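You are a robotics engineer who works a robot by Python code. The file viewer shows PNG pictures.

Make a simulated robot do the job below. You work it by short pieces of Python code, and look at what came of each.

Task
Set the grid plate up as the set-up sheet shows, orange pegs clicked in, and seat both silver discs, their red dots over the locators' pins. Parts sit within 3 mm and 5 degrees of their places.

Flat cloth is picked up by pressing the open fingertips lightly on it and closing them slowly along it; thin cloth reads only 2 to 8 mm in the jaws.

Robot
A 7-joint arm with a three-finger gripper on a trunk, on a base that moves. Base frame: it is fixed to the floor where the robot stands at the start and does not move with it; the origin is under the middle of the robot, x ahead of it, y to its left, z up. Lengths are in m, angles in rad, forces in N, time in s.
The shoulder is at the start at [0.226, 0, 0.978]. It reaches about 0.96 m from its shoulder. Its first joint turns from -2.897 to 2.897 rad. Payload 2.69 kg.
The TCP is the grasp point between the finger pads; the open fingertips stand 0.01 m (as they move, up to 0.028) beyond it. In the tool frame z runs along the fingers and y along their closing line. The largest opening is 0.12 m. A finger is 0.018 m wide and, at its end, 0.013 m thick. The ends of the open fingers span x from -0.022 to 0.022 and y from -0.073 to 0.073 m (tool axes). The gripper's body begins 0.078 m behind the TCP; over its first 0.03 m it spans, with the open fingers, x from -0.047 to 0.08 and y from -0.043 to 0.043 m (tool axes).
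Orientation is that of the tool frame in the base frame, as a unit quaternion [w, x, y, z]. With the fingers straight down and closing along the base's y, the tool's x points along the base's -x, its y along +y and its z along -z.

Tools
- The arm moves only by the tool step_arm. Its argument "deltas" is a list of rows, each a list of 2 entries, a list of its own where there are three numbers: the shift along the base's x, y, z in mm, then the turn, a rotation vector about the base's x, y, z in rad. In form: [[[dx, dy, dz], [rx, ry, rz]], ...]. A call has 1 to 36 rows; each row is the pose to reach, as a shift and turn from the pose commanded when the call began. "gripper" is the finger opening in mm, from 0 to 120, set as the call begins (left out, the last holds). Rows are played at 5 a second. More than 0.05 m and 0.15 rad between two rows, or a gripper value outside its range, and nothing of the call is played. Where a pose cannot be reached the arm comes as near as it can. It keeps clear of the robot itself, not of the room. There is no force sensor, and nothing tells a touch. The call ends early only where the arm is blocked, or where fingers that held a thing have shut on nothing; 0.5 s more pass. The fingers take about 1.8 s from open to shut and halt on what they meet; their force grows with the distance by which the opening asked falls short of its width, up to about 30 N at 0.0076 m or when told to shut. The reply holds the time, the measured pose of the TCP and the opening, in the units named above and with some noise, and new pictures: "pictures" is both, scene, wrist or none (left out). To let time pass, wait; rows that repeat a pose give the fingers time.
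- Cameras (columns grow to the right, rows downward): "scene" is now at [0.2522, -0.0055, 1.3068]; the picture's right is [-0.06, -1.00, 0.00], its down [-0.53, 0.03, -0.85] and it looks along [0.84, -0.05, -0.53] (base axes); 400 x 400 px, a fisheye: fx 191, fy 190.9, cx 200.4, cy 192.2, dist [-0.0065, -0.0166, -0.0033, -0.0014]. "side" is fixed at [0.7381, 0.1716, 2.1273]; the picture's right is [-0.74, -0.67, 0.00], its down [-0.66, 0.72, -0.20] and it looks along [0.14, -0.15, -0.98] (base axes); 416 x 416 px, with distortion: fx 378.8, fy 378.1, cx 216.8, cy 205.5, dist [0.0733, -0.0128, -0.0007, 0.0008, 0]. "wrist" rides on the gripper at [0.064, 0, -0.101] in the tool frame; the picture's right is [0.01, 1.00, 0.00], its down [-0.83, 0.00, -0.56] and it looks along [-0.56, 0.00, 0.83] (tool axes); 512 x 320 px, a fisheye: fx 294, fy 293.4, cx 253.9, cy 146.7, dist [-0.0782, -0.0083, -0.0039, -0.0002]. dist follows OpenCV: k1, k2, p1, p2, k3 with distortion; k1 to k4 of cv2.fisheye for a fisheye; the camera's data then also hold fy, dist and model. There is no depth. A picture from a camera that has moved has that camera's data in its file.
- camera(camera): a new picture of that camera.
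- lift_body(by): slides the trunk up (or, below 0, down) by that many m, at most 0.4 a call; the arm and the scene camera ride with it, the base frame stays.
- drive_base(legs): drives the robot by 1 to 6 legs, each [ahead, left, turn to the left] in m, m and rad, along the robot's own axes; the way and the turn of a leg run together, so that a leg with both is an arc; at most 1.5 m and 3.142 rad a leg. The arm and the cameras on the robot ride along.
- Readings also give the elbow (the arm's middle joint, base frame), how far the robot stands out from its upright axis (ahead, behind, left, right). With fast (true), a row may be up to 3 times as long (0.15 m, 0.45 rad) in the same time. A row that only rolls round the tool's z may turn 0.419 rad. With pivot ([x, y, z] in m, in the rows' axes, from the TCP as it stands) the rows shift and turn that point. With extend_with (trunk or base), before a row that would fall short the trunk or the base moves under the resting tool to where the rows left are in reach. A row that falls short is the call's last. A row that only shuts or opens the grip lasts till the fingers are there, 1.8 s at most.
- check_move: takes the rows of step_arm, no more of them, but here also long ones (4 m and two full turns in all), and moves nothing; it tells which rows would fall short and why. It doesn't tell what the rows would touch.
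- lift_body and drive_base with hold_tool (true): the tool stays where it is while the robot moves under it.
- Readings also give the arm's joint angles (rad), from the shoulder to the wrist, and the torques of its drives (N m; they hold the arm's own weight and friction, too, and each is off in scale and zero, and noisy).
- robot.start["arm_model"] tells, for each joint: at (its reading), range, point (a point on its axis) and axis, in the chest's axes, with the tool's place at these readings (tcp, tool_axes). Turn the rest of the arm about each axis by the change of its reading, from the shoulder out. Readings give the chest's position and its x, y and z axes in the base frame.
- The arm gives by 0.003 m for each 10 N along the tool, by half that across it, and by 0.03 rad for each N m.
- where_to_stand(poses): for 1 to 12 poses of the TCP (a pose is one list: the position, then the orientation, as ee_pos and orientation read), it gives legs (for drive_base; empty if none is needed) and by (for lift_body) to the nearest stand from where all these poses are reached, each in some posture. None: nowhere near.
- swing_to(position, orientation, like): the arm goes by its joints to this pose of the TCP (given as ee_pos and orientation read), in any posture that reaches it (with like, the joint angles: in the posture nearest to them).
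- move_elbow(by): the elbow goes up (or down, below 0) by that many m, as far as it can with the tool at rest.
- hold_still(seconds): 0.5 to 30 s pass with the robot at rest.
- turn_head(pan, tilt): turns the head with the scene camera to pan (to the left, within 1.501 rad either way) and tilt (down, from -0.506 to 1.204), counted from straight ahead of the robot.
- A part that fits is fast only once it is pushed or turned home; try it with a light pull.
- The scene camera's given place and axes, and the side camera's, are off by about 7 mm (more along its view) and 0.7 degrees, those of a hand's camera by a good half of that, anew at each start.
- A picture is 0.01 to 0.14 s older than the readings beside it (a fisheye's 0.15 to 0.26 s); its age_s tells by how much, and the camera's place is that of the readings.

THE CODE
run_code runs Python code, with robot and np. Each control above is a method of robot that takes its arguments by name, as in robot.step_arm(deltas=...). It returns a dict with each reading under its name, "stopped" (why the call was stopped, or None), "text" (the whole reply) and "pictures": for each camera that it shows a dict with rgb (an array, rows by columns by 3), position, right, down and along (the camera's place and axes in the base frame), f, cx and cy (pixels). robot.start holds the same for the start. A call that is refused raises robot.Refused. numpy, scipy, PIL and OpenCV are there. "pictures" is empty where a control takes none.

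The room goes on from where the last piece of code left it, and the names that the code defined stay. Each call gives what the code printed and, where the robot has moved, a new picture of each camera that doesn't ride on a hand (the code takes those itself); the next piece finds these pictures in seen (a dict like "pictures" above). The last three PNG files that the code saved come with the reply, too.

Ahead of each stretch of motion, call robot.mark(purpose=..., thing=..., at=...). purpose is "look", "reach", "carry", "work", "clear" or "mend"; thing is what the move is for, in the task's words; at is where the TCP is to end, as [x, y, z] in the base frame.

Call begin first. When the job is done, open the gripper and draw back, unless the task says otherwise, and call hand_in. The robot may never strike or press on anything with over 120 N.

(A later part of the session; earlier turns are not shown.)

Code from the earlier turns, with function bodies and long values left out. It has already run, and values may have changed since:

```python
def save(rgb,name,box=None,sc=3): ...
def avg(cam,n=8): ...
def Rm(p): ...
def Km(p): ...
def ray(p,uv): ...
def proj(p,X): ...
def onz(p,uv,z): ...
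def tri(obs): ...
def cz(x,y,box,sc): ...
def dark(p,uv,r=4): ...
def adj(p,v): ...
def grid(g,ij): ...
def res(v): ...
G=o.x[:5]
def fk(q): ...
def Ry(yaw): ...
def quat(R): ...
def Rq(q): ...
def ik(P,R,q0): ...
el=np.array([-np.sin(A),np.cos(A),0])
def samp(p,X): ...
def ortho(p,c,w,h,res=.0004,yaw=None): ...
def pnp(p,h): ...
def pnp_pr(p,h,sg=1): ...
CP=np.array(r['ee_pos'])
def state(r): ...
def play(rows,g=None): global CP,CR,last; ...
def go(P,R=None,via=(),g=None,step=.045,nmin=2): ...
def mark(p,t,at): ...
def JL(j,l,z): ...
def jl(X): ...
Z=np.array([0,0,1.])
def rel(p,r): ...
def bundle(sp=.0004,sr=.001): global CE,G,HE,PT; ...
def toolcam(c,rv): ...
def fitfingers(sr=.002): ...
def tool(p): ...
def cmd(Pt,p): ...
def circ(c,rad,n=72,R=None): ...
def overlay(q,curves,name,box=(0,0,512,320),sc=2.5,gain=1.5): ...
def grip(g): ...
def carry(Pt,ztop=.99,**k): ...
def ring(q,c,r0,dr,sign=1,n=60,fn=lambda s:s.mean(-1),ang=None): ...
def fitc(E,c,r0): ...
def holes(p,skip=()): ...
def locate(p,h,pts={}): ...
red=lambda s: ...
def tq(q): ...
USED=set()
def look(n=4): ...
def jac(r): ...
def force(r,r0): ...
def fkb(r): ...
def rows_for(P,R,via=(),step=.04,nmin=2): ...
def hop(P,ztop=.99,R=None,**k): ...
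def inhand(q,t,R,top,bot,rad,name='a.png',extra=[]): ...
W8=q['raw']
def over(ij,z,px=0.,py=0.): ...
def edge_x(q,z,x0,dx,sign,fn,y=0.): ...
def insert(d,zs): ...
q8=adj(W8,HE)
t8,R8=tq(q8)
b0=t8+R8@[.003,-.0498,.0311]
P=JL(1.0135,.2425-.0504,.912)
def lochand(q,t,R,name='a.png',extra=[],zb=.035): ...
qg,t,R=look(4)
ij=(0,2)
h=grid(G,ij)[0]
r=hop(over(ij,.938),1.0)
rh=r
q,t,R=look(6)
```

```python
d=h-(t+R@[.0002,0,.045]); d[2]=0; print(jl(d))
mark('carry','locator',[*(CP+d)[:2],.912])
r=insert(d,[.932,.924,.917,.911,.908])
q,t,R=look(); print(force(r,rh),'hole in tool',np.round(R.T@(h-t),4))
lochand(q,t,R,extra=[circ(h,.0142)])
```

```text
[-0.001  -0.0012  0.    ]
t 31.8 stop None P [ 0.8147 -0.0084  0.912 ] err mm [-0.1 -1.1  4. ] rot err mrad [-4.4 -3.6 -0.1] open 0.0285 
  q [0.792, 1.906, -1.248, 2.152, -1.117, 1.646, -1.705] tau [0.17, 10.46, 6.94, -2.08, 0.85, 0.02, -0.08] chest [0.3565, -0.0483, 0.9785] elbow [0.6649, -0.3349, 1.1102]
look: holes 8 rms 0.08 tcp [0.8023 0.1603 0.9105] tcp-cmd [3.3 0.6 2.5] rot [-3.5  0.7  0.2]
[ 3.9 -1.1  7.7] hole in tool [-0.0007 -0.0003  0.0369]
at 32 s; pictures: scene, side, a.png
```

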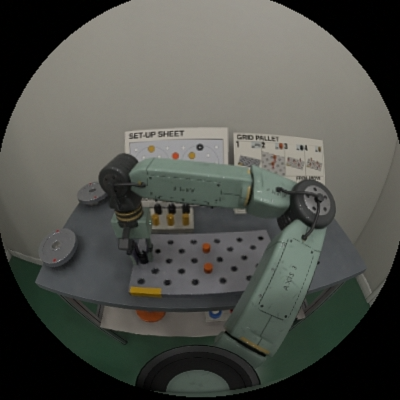

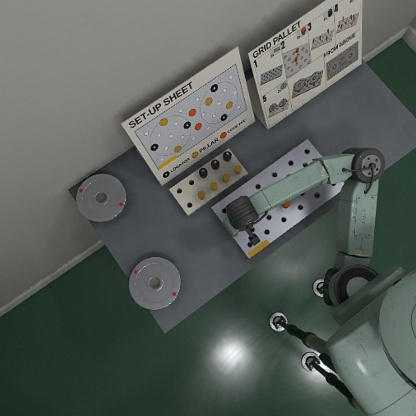

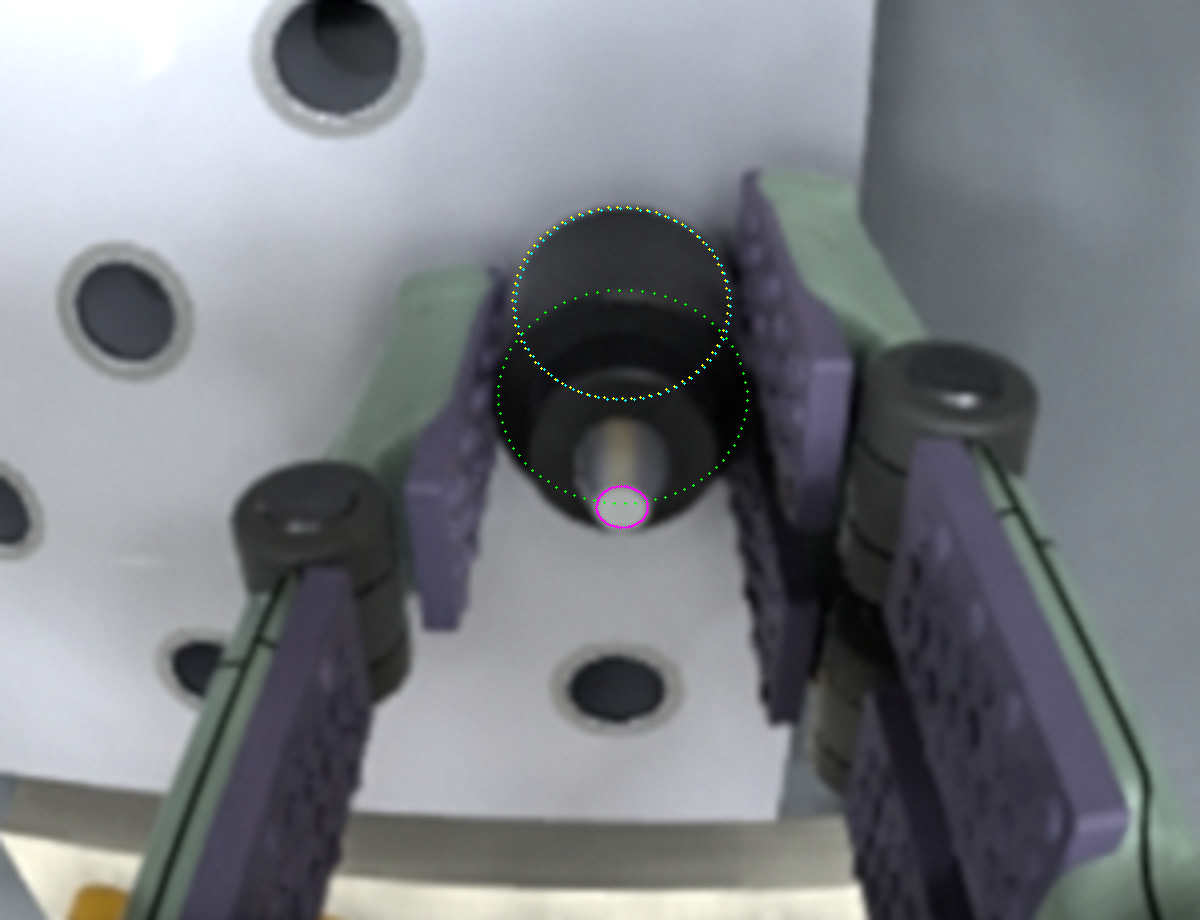

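```python
mark('clear','locator',CP+.04*Z)
r=grip(38); USED.add(ij)
q,t,R=look(6)
def locworld(q,hs_,name='a.png',box=(100,30,400,260),sc=4): overlay(q,[np.vstack([circ(h+z*Z,rad) for h in hs_]) for z,rad in((0,.0142),(.025,.0142),(.034,.01),(.044,.0025))],name,box,sc,2)
locworld(q,[h]); QL1=q
```

```text
t 32.6 stop None P [ 0.815  -0.0067  0.9092] err mm [0.2 0.6 1.2] rot err mrad [-4.2 -1.6 -0.1] open 0.0373 
  q [0.792, 1.902, -1.251, 2.159, -1.122, 1.641, -1.702] tau [0.4, 12.02, 9.01, -4.53, 0.07, 0.14, -0.01] chest [0.3565, -0.0482, 0.9782] elbow [0.6671, -0.3312, 1.1073]
look: holes 8 rms 0.07 tcp [0.8011 0.1606 0.9057] tcp-cmd [ 2.1  0.9 -2.3] rot [-4.2  0.6 -0.8]
at 33 s; pictures: scene, side, a.png
```

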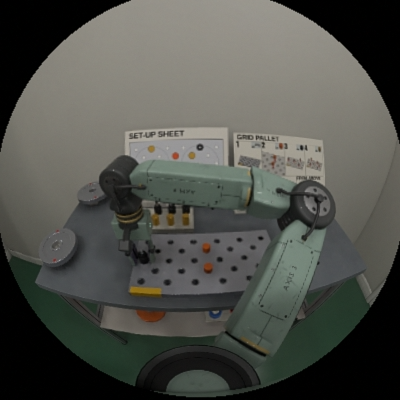

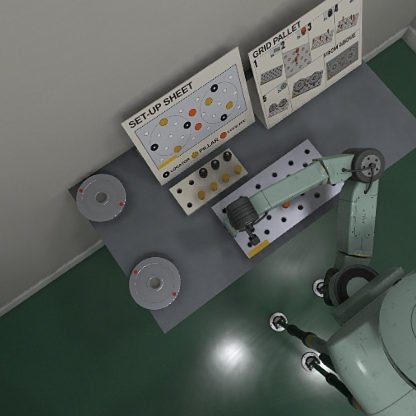

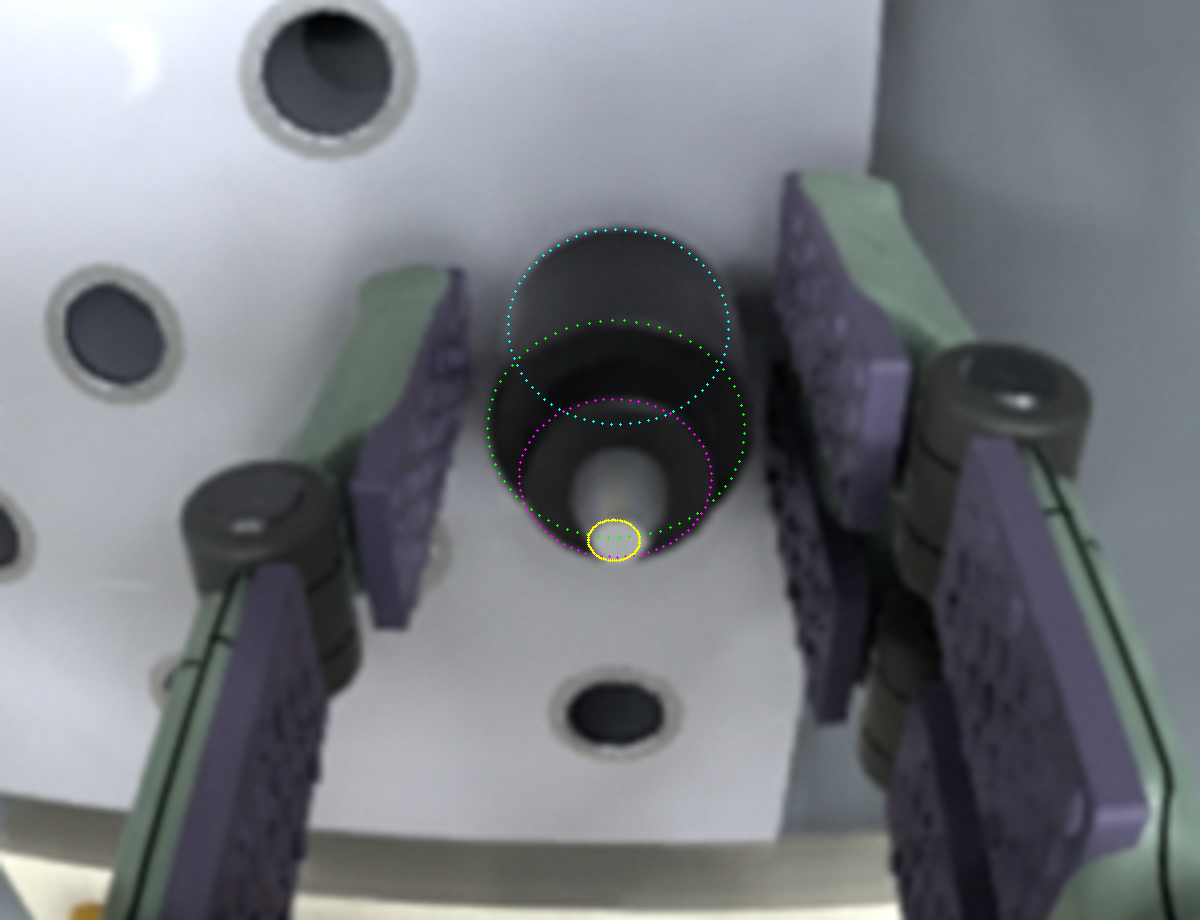

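```python
def tipfind(q,c):
    E,s=ring(q,c,.0025,.002,-1,n=36); cc,rr,n=fitc(E,c,.0025)
    E,s=ring(q,cc,.0025,.001,-1,n=36); cc,rr,n=fitc(E,cc,.0025); return cc,rr,n
def fetch_loc(col,ij_):
    global ij,h,q,t,R,rh,qg
    P=JL(1.0135,.2430-.0504*col,.912)
    mark('reach','locator',P); hop(P,.985)
    q,t,R=look(2); c,rr,n=tipfind(q,t+R@[0,0,-.008]); e=R.T@(c-t); print('tip before grip',np.round(e,4),round(rr,4),n)
    r=grip(18); assert .026<r['opening']<.031
    qg,t,R=look(2); lochand(qg,t,R,'b.png')
    ij=ij_; h=grid(G,ij)[0]
    mark('carry','locator',over(ij,.912))
    rh=hop(over(ij,.938),1.0)
    q,t,R=look(5); print('hole in tool',np.round(R.T@(h-t),4))
    c,rr,n=tipfind(q,t+R@[0,0,-.009]); print('tip',np.round(R.T@(c-t),4),round(rr,4),n)
    lochand(q,t,R,extra=[circ(h,.0112)])
OFFP=JL(.003,-.0008,-.0025)
fetch_loc(2,(4,2))
```

```text
t 35.0 stop None P [ 1.0218 -0.0682  0.91  ] err mm [ 0.7  0.1 -2. ] rot err mrad [-6.2 -1.4 -0.1] open 0.0373 
  q [0.538, 1.848, -1.447, 1.421, -1.316, 1.733, -2.217] tau [0.73, 18.14, 9.42, -2.53, -0.06, 0.05, -0.03] chest [0.3565, -0.0482, 0.9785] elbow [0.7325, -0.2751, 1.0837]
look: holes 0 rms 0 tcp [1.0164 0.1417 0.9117] tcp-cmd [ 2.9 -0.5 -0.3] rot [-4.1  1.1  0.2]
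tip before grip [ 0.0012  0.0022 -0.008 ] 0.0026 36
t 35.8 stop None P [ 1.0213 -0.0679  0.9098] err mm [ 0.2  0.4 -2.2] rot err mrad [-4.2 -1.6 -0.1] open 0.0285 
  q [0.538, 1.848, -1.447, 1.422, -1.316, 1.731, -2.215] tau [1.06, 18.54, 9.58, -2.81, -0.3, 0.2, -0.01] chest [0.3565, -0.0482, 0.9784] elbow [0.7309, -0.2781, 1.0812]
look: holes 0 rms 0 tcp [1.0164 0.1426 0.9101] tcp-cmd [ 2.9  0.4 -1.9] rot [-3.8  0.7 -1. ]
t 38.5 stop None P [ 0.7852 -0.1456  0.9388] err mm [-1.9 -0.6  0.8] rot err mrad [-2.2 -1.8 -0.1] open 0.0285 
  q [1.211, 1.88, -1.133, 2.183, -1.065, 1.728, -2.054] tau [0.08, 11.55, 8.86, -5.08, 0.06, 0.12, -0.03] chest [0.3566, -0.0483, 0.9778] elbow [0.5398, -0.3954, 1.103]
look: holes 16 rms 0.08 tcp [0.8033 0.017  0.9365] tcp-cmd [ 3.2 -2.2 -1.5] rot [-2.6  0.8 -0.6]
hole in tool [0.0002 0.0015 0.0629]
tip [-0.0019 -0.0001 -0.009 ] 0.0027 36
at 39 s; pictures: scene, side, b.png, a.png
```

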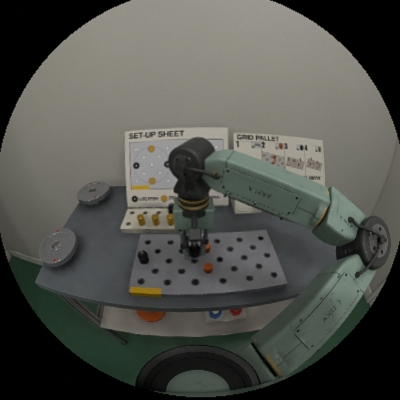

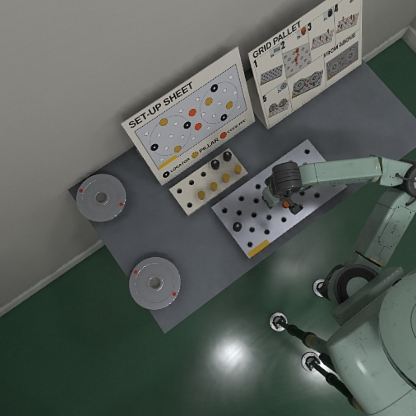

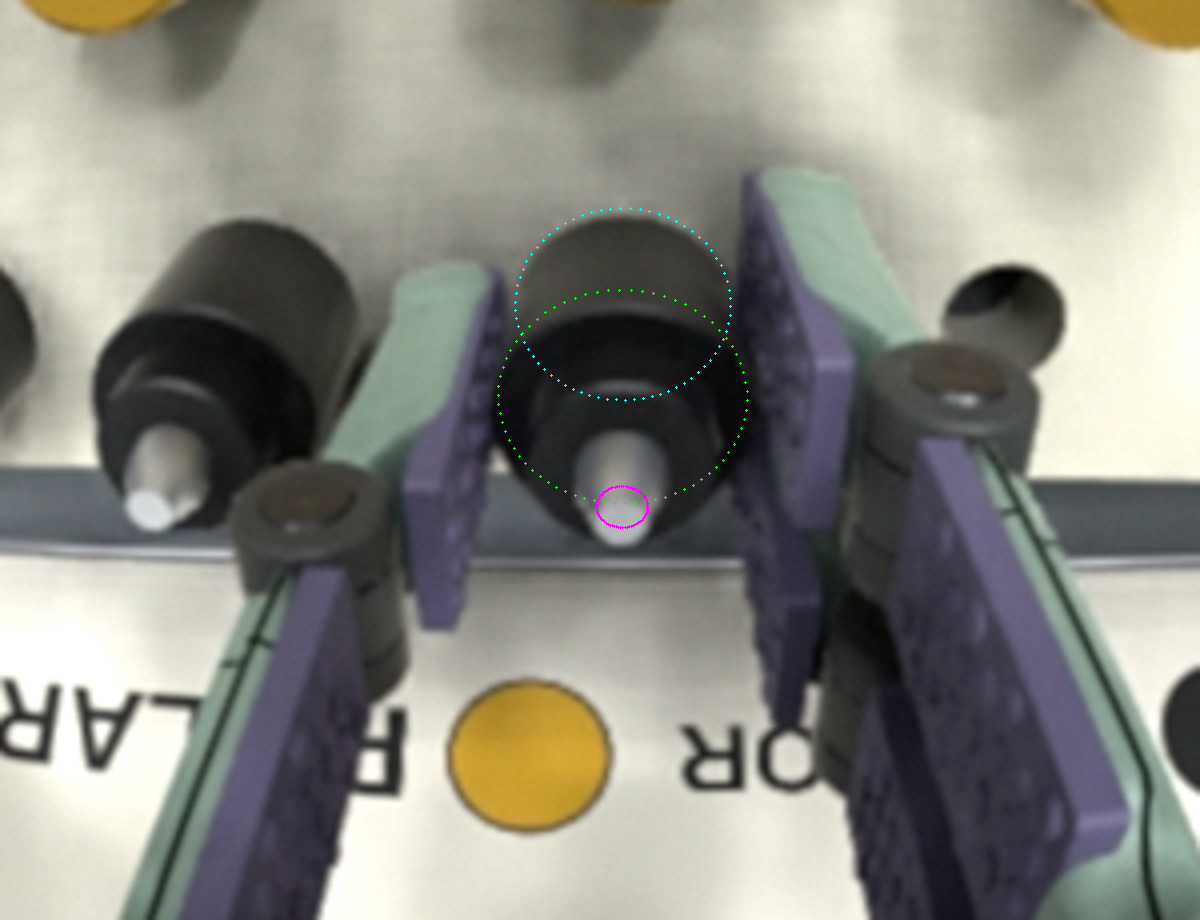

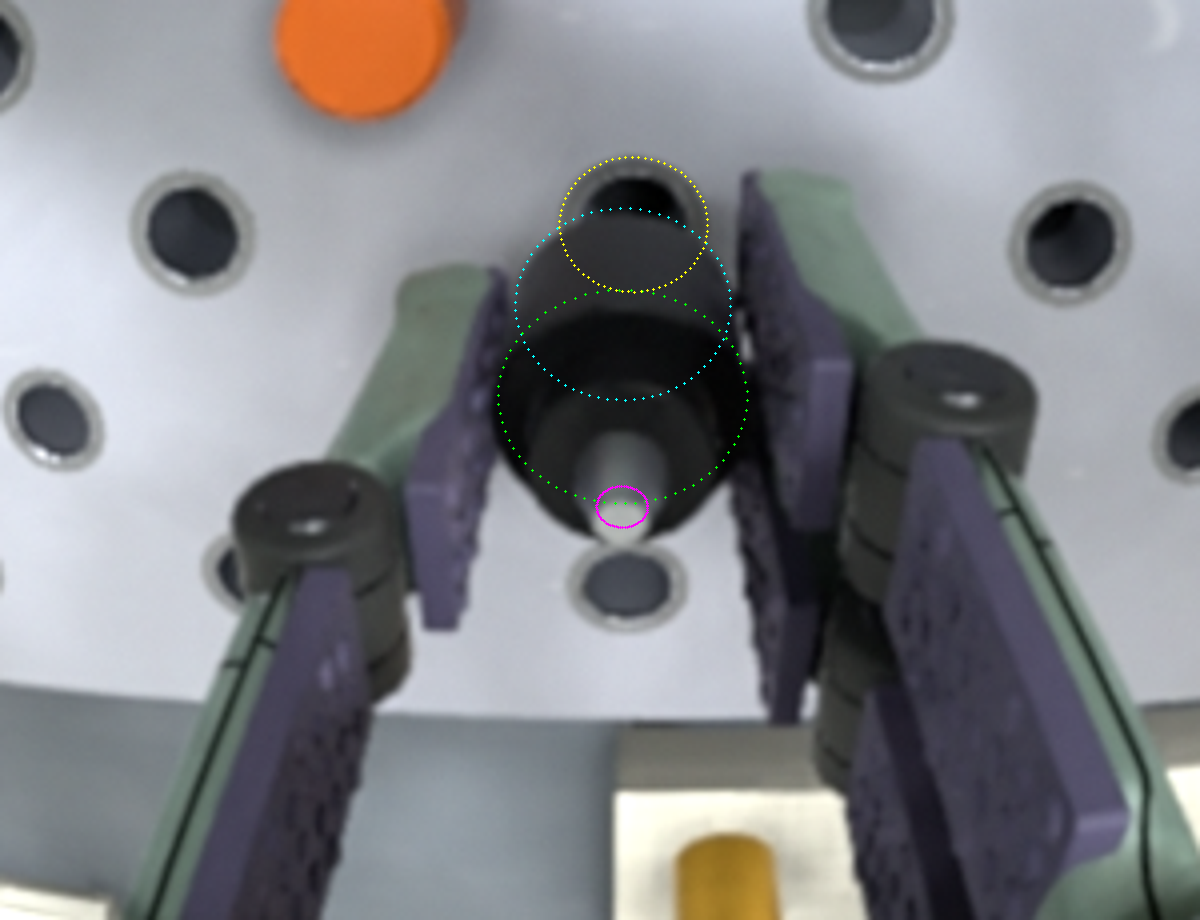

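```python
def seat(px,zs,thing,gain=.75):
    global q,t,R,r
    d=(h-(t+R@[px,0,.045]))*gain; d[2]=0; print('corr',jl(d))
    mark('carry',thing,[*(CP+d)[:2],zs])
    z0=CP[2]; r=insert(d,[z0-.006,zs+.012,zs+.005,zs-.001,zs-.0035])
    q,t,R=look(2); F=force(r,rh); e=R.T@(h-t); print('force',F,'hole in tool',np.round(e,4)); return F,r['ee_pos'][2]-zs
def letgo(thing,g):
    global q,t,R,r
    mark('clear',thing,CP+.04*Z); r=grip(g); USED.add(ij); q,t,R=look(5)
F,dz=seat(-.0005,.910,'locator')
if F[2]<15 and abs(dz)<.0025:
    letgo('locator',38)
    c,rr,n=tipfind(q,h+.044*Z); print('tip off',np.round(1e3*jl(c-h),1),n)
locworld(q,[h])
```

```text
corr [-0.0005  0.0011  0.    ]
t 39.7 stop None P [ 0.7854 -0.1437  0.9115] err mm [-1.4  0.1  5. ] rot err mrad [-2.2 -1.8 -0.1] open 0.0285 
  q [1.21, 1.847, -1.187, 2.229, -1.119, 1.691, -2.035] tau [-0.08, 10.97, 5.7, -3.03, 0.08, -0.01, 0.01] chest [0.3561, -0.0482, 0.9782] elbow [0.5421, -0.4024, 1.0898]
look: holes 16 rms 0.08 tcp [0.8024 0.0187 0.9081] tcp-cmd [ 2.9 -1.7  1.6] rot [-1.4  1.3 -1.5]
force [ 0.9 -0.5  9.7] hole in tool [-0.0007 -0.0002  0.0345]
t 40.5 stop None P [ 0.7868 -0.1449  0.9081] err mm [ 0.  -1.1  1.6] rot err mrad [-2.2 -1.8 -2.1] open 0.0371 
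  q [1.211, 1.843, -1.19, 2.232, -1.124, 1.688, -2.035] tau [0.3, 10.64, 7.64, -3.11, 0.16, -0.31, 0.01] chest [0.3564, -0.0483, 0.9779] elbow [0.5393, -0.4032, 1.085]
look: holes 15 rms 0.08 tcp [0.8026 0.0182 0.905 ] tcp-cmd [ 3.  -2.1 -1.5] rot [-1.7  0.6 -1.9]
tip off [ 0.6  0.3 44. ] 36
at 41 s; pictures: scene, side, a.png
```

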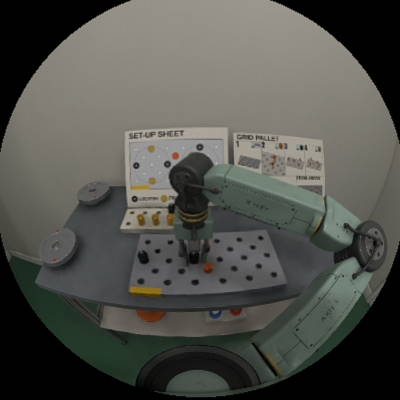

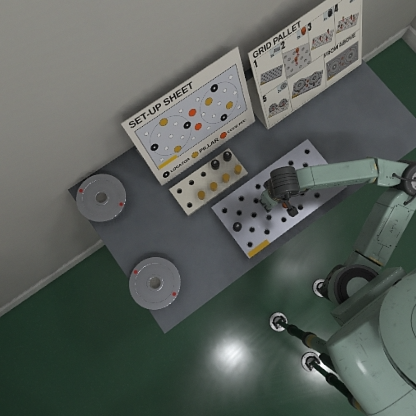

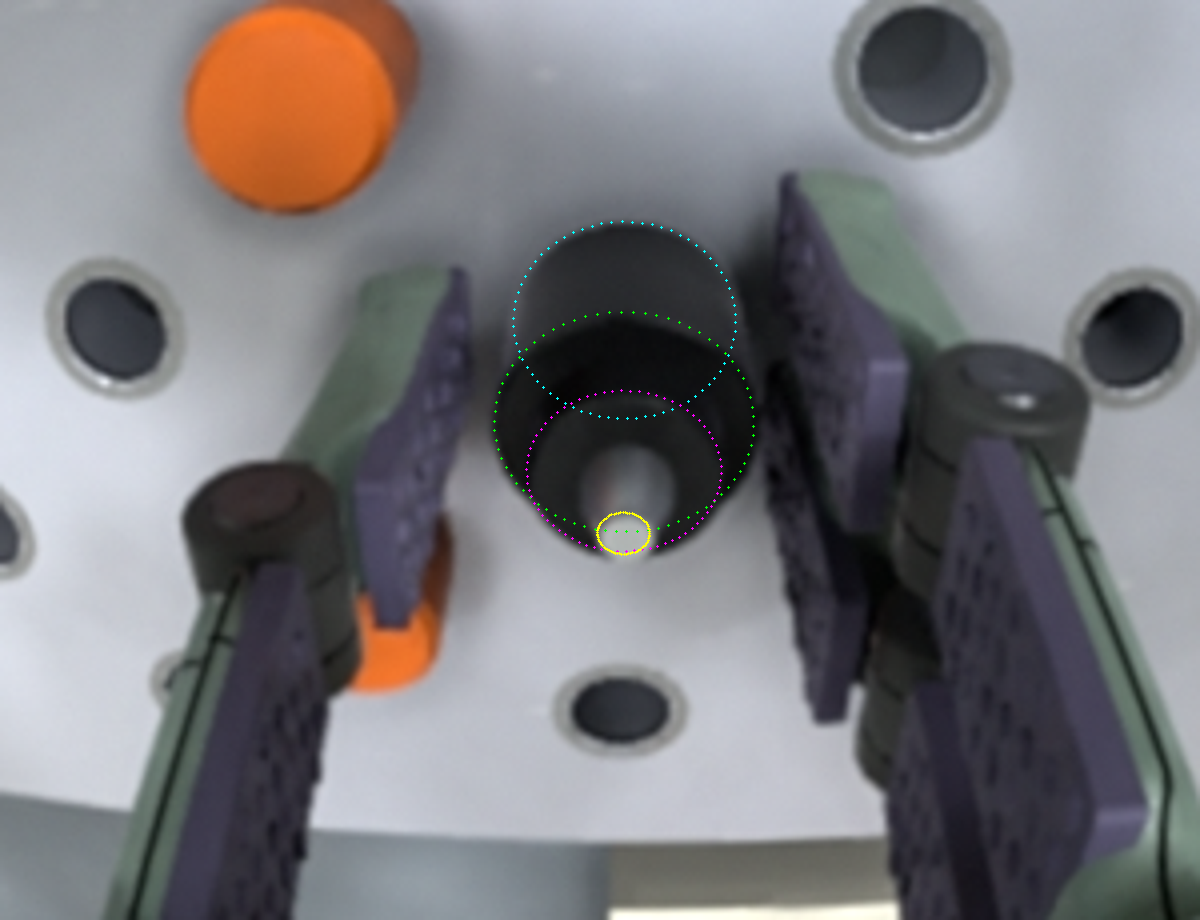

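```python
OFFP=JL(.0033,-.0015,-.0025)
fetch_loc(3,(8,4))
```

```text
t 43.0 stop None P [ 1.011  -0.1193  0.9142] err mm [ 0.2 -1.6  2.2] rot err mrad [-4.2 -1.6 -0.1] open 0.0378 
  q [0.651, 1.878, -1.464, 1.457, -1.278, 1.709, -2.295] tau [1.14, 17.61, 8.93, -2.7, 0.05, 0.36, 0.0] chest [0.3564, -0.0482, 0.9785] elbow [0.705, -0.3015, 1.0887]
look: holes 0 rms 0 tcp [1.0168 0.0917 0.9143] tcp-cmd [ 3.3 -0.1  2.3] rot [-1.8 -0.3 -0.3]
tip before grip [ 0.0005  0.0025 -0.008 ] 0.0026 36
t 44.0 stop None P [ 1.0111 -0.118   0.9122] err mm [ 0.3 -0.3  0.2] rot err mrad [-2.2 -1.8 -0.1] open 0.0283 
  q [0.651, 1.876, -1.464, 1.459, -1.278, 1.705, -2.293] tau [2.34, 17.89, 9.05, -3.27, -0.41, 0.57, -0.03] chest [0.3565, -0.0481, 0.9784] elbow [0.705, -0.3015, 1.0887]
look: holes 0 rms 0 tcp [1.0157 0.0919 0.9129] tcp-cmd [2.2 0.1 0.9] rot [-1.7  0.5 -1.1]
t 46.7 stop None P [ 0.8263 -0.2961  0.9385] err mm [-1.   1.1  0.5] rot err mrad [-4.2 -1.6 -0.1] open 0.0283 
  q [1.333, 1.813, -1.223, 1.894, -1.225, 1.81, -2.492] tau [0.99, 14.8, 10.63, -3.3, -0.02, 0.1, 0.01] chest [0.3571, -0.0484, 0.9785] elbow [0.4988, -0.413, 1.0766]
look: holes 7 rms 0.05 tcp [ 0.875  -0.1233  0.9362] tcp-cmd [ 4.4 -1.8 -1.8] rot [-4.6  0.4 -1.4]
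hole in tool [0.0011 0.0006 0.0626]
tip [-0.0005 -0.0003 -0.009 ] 0.0026 36
at 47 s; pictures: scene, side, b.png, a.png
```

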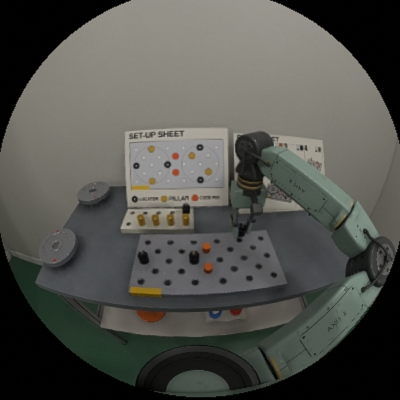

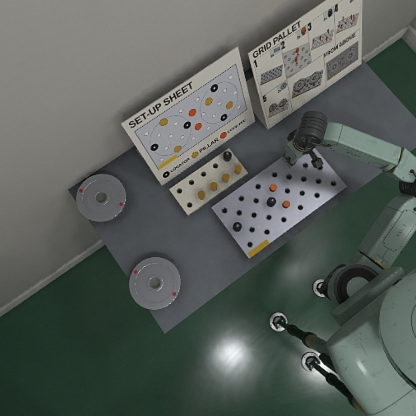

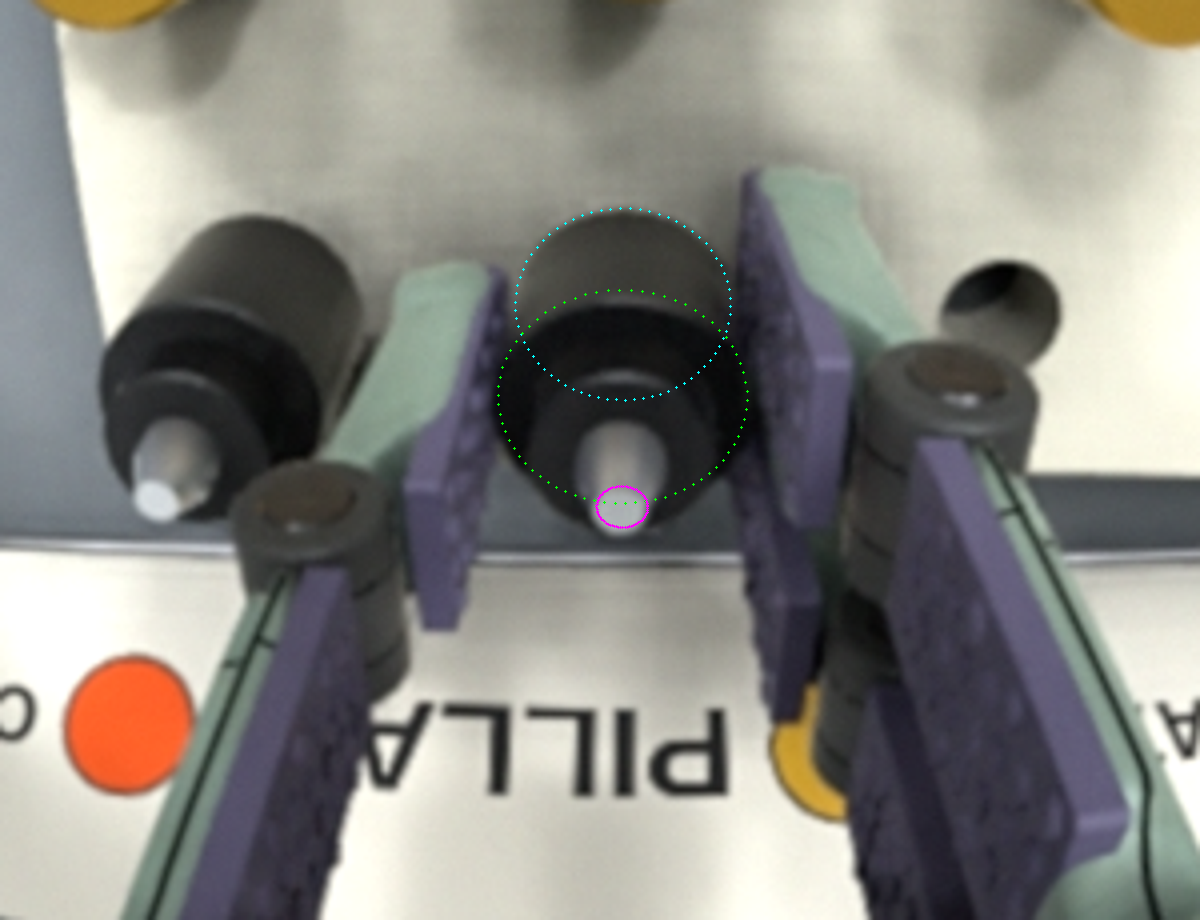

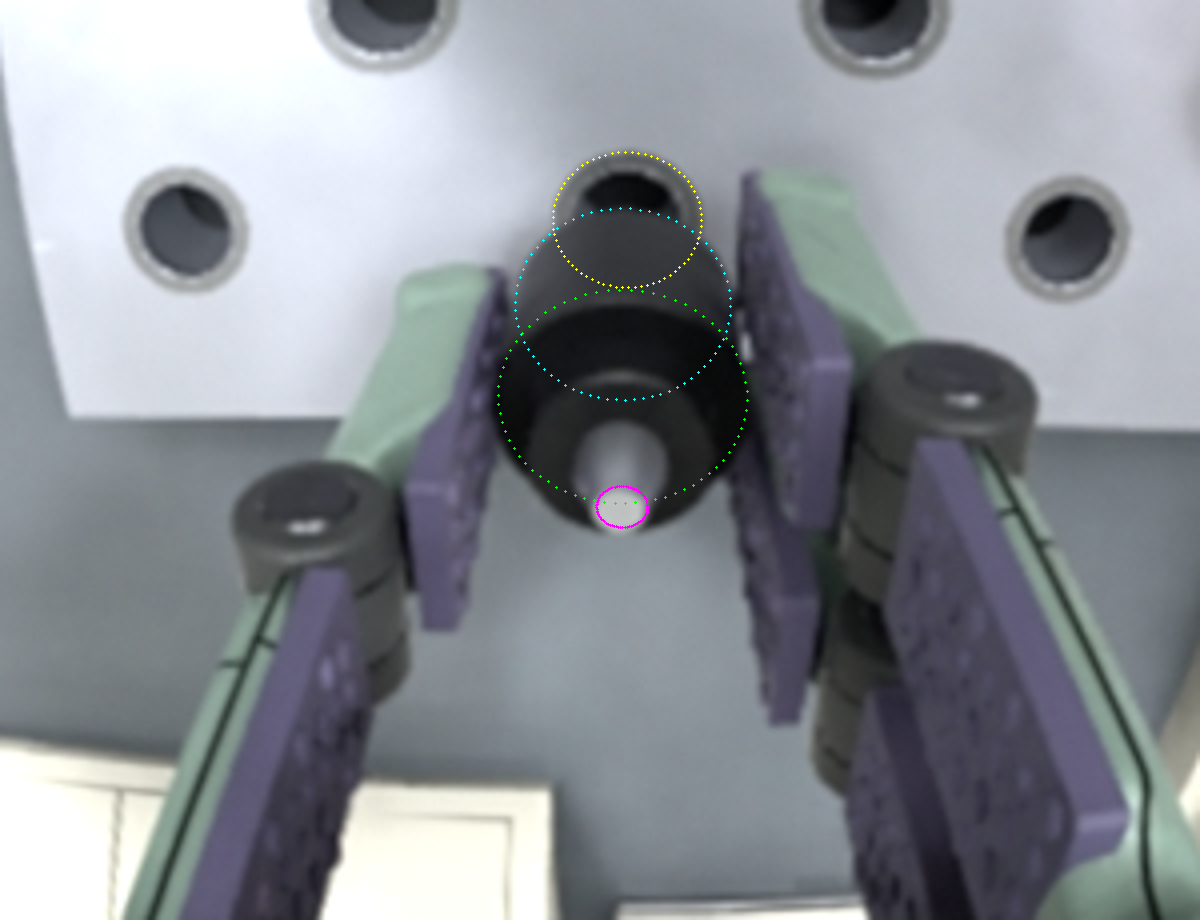

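```python
F,dz=seat(0,.9115,'locator')
if F[2]<15 and abs(dz)<.003:
    letgo('locator',38)
    c,rr,n=tipfind(q,h+.044*Z); print('tip off',np.round(1e3*jl(c-h),1),n)
locworld(q,[h],sc=3)
```

```text
corr [-0.0008  0.0004  0.    ]
t 48.0 stop None P [ 0.8261 -0.2953  0.9124] err mm [-0.4  1.3  4.4] rot err mrad [-6.4 -3.4 -0.1] open 0.0283 
  q [1.361, 1.841, -1.299, 1.932, -1.223, 1.719, -2.505] tau [0.42, 11.44, 5.91, -1.71, -0.08, -0.05, 0.05] chest [0.3562, -0.0494, 0.9777] elbow [0.4888, -0.4124, 1.084]
look: holes 6 rms 0.08 tcp [ 0.873  -0.1231  0.9096] tcp-cmd [ 3.2 -2.   1.6] rot [-6.   0.7 -1.8]
force [-1.2 -0.6 14. ] hole in tool [-0.0009  0.0003  0.036 ]
t 48.6 stop None P [ 0.8247 -0.296   0.9087] err mm [-1.8  0.6  0.7] rot err mrad [-6.2 -1.4 -0.1] open 0.0376 
  q [1.363, 1.836, -1.304, 1.939, -1.229, 1.716, -2.503] tau [0.56, 13.51, 9.42, -3.08, -0.08, 0.03, 0.02] chest [0.3566, -0.0495, 0.9773] elbow [0.4898, -0.4139, 1.0809]
look: holes 4 rms 0.12 tcp [ 0.873  -0.1232  0.9052] tcp-cmd [ 3.3 -2.1 -2.8] rot [-5.8  0.5 -1. ]
tip off [ 0.5 -0.2 44. ] 36
at 49 s; pictures: scene, side, a.png
```

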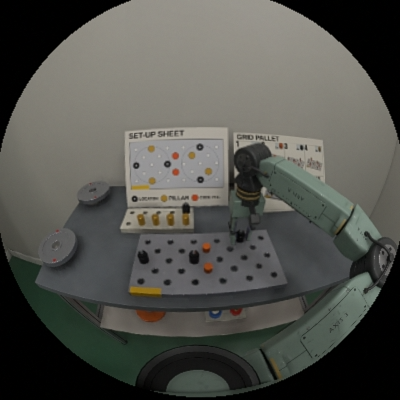

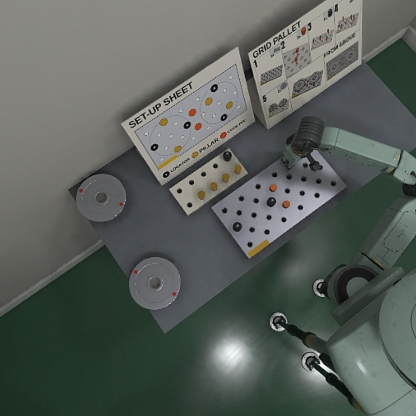

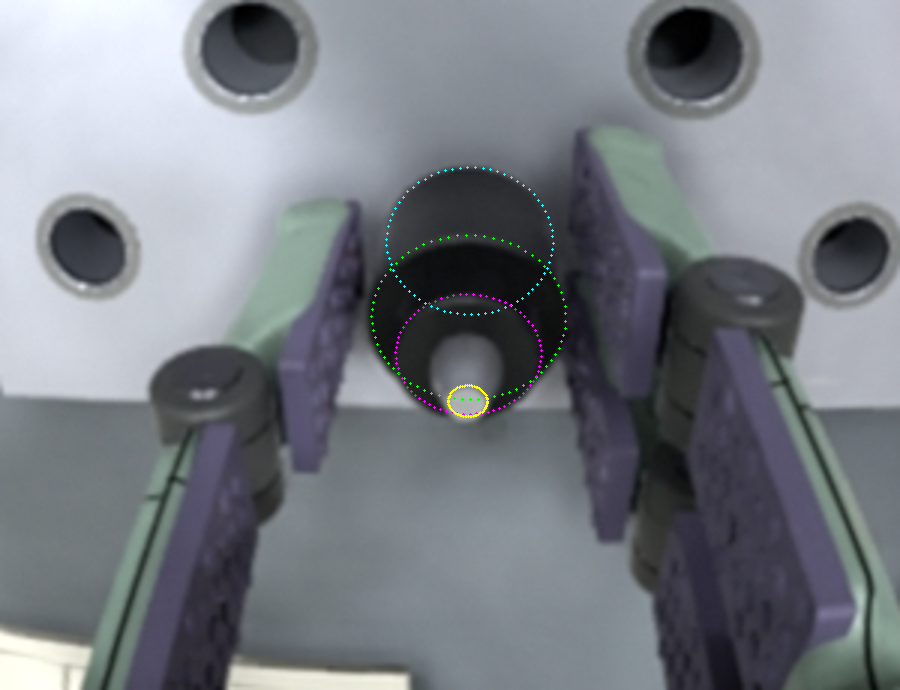

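```python
OFFP=JL(.003,-.0027,-.0025)
fetch_loc(4-.0025/.0504,(8,0))
```

```text
t 51.2 stop None P [ 1.0011 -0.165   0.9117] err mm [ 0.1 -0.4 -0.3] rot err mrad [-6.4 -3.4 -0.1] open 0.0376 
  q [0.749, 1.897, -1.482, 1.48, -1.257, 1.684, -2.374] tau [0.62, 17.6, 9.74, -2.44, 0.0, 0.03, -0.05] chest [0.3566, -0.0496, 0.9775] elbow [0.6804, -0.3251, 1.0939]
look: holes 0 rms 0 tcp [1.0156 0.0436 0.9116] tcp-cmd [ 2.1 -0.3 -0.4] rot [-5.   1.8 -0.4]
tip before grip [-0.0016 -0.0018 -0.008 ] 0.0026 35
t 52.2 stop None P [ 1.0011 -0.1651  0.9117] err mm [ 0.1 -0.5 -0.3] rot err mrad [-6.4 -3.4 -0.1] open 0.0285 
  q [0.749, 1.897, -1.482, 1.48, -1.257, 1.684, -2.374] tau [0.66, 18.09, 9.74, -3.07, 0.1, 0.08, -0.03] chest [0.3566, -0.0495, 0.9775] elbow [0.6804, -0.3251, 1.0939]
look: holes 0 rms 0 tcp [1.0156 0.0435 0.9115] tcp-cmd [ 2.1 -0.4 -0.5] rot [-5.3  1.7 -0.7]
t 55.1 stop None P [ 0.6899 -0.2676  0.9395] err mm [ 0.5 -0.4  1.5] rot err mrad [-6.2 -1.4 -0.1] open 0.0285 
  q [1.714, 1.827, -1.056, 2.279, -1.038, 1.77, -2.45] tau [0.93, 11.09, 8.24, -4.76, -0.05, 0.03, 0.03] chest [0.3567, -0.0496, 0.9778] elbow [0.3652, -0.4057, 1.0887]
look: holes 11 rms 0.07 tcp [ 0.7323 -0.1236  0.9374] tcp-cmd [ 2.9 -3.2 -0.6] rot [-5.9  1.1 -1.7]
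hole in tool [-0.0001  0.0009  0.0638]
tip [-0.0012 -0.0002 -0.009 ] 0.0025 36
at 55 s; pictures: scene, side, b.png, a.png
```

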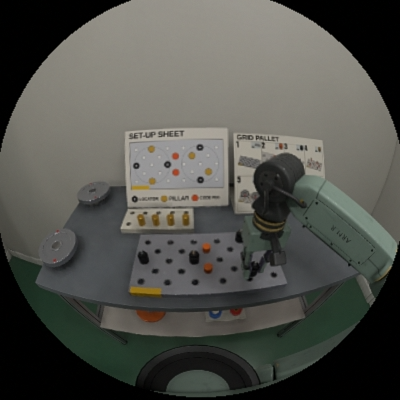

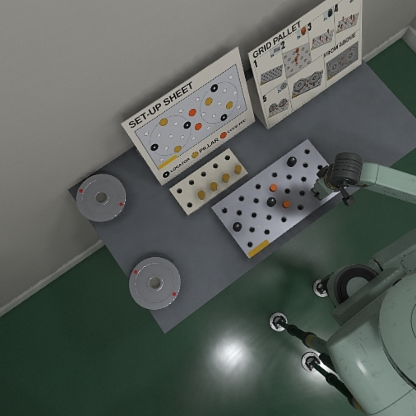

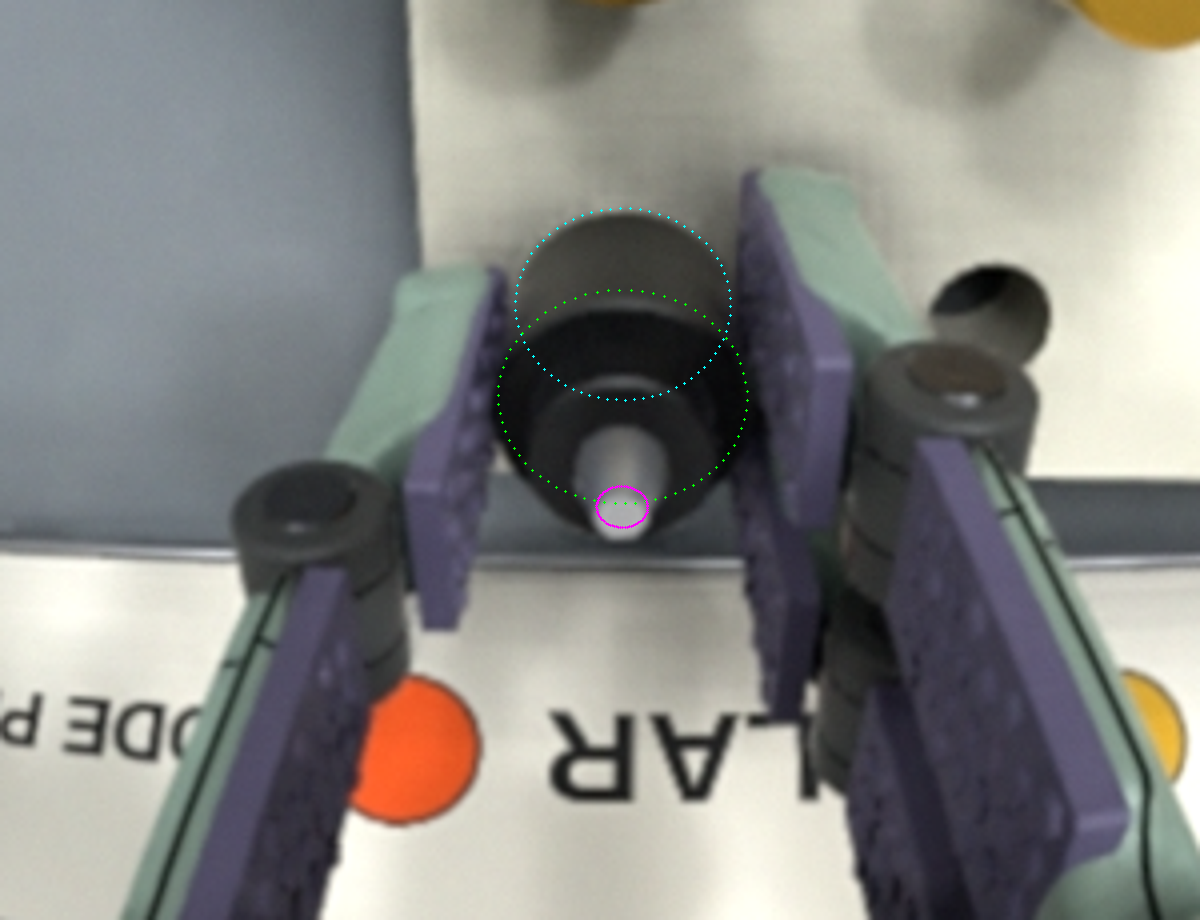

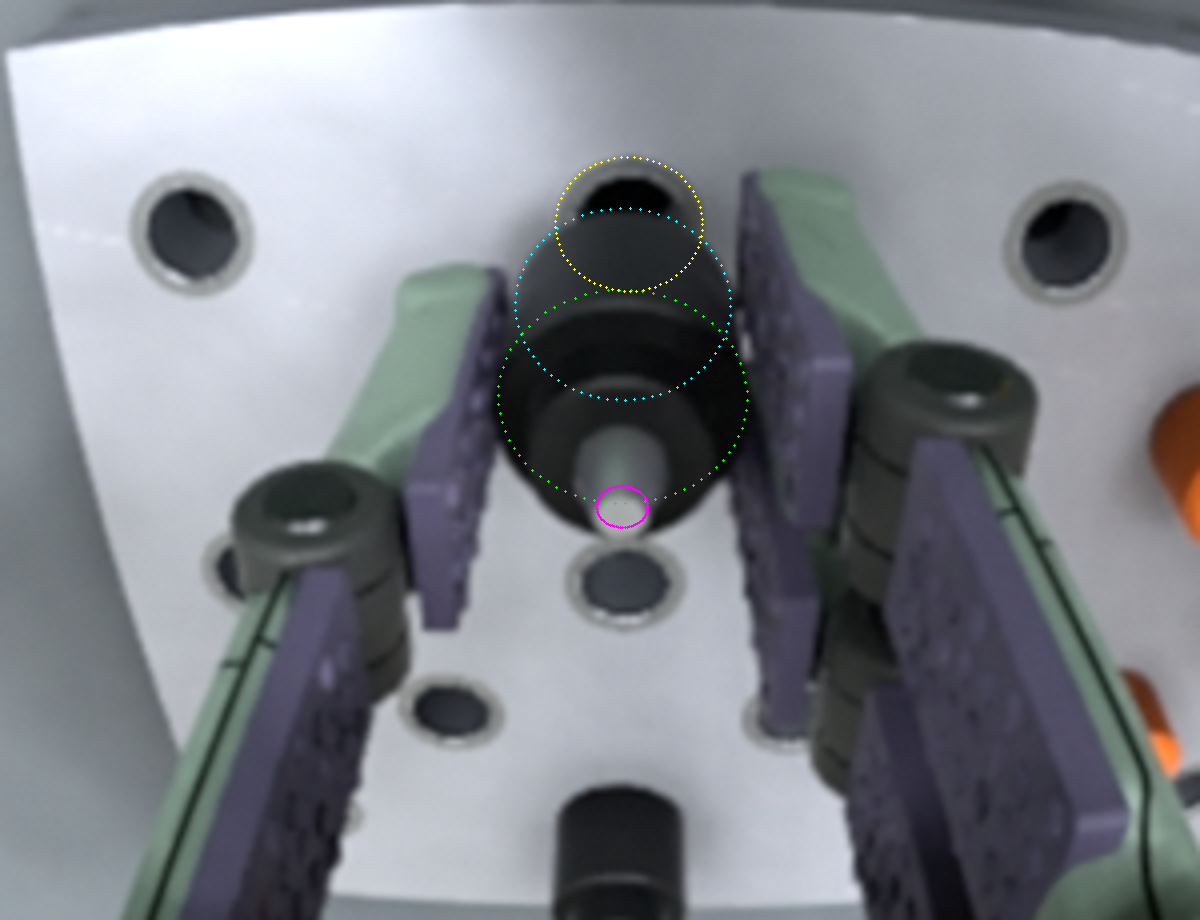

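```python
F,dz=seat(-.0003,.9112,'locator')
assert F[2]<16 and abs(dz)<.003
letgo('locator',38)
c,rr,n=tipfind(q,h+.044*Z); print('tip off',np.round(1e3*jl(c-h),1),n)
locworld(q,[h],'b.png',sc=3)
assert np.linalg.norm((c-h)[:2])<.0013
C9=avg('scene',12); S9=avg('side',12)
def pilhand(q,t,R,name='a.png',extra=[],zb=.042): overlay(q,[circ(t+R@[0,0,zb],.012),circ(t+R@[0,0,zb-.034],.0115)]+extra,name,(100,30,400,260),4,1.7)
P=JL(.954,.0432,.919)
mark('reach','pillar',P); r=hop(P,.985)
q,t,R=look(3); pilhand(q,t,R)
```

```text
corr [-0.0001  0.0006  0.    ]
t 56.3 stop None P [ 0.6894 -0.2663  0.9127] err mm [0.1 0.3 5. ] rot err mrad [-6.4 -3.4 -0.1] open 0.0285 
  q [1.717, 1.789, -1.112, 2.327, -1.098, 1.738, -2.436] tau [0.23, 9.86, 4.8, -2.9, -0.24, 0.0, -0.01] chest [0.3563, -0.0493, 0.9782] elbow [0.3635, -0.4076, 1.0711]
look: holes 9 rms 0.09 tcp [ 0.7318 -0.1225  0.9103] tcp-cmd [ 2.5 -2.7  2.6] rot [-6.6  0.  -1. ]
force [-1.4 -0.5 12.6] hole in tool [-0.0006 -0.0003  0.0367]
t 57.1 stop None P [ 0.6897 -0.2658  0.9097] err mm [0.4 0.8 2. ] rot err mrad [-6.4 -3.4 -0.1] open 0.0377 
  q [1.719, 1.785, -1.117, 2.332, -1.103, 1.735, -2.435] tau [0.85, 11.17, 8.2, -3.87, 0.01, 0.07, 0.02] chest [0.3567, -0.0495, 0.9778] elbow [0.366, -0.4071, 1.0724]
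look: holes 9 rms 0.11 tcp [ 0.7319 -0.1226  0.9054] tcp-cmd [ 2.5 -2.9 -2.3] rot [-5.5 -1.  -1.3]
tip off [ 0.6  0.4 44. ] 36
t 59.8 stop None P [ 0.943  -0.1528  0.9192] err mm [0.4 0.3 0.2] rot err mrad [-6.4 -3.4 -0.1] open 0.0377 
  q [0.881, 1.939, -1.431, 1.709, -1.192, 1.653, -2.269] tau [0.83, 15.28, 10.39, -3.27, -0.05, 0.04, 0.02] chest [0.3558, -0.049, 0.9777] elbow [0.6394, -0.3452, 1.1113]
look: holes 0 rms 0 tcp [0.9573 0.0428 0.9182] tcp-cmd [ 3.3 -0.4 -0.8] rot [-6.  -0.2 -0.8]
at 60 s; pictures: scene, side, b.png, a.png
```

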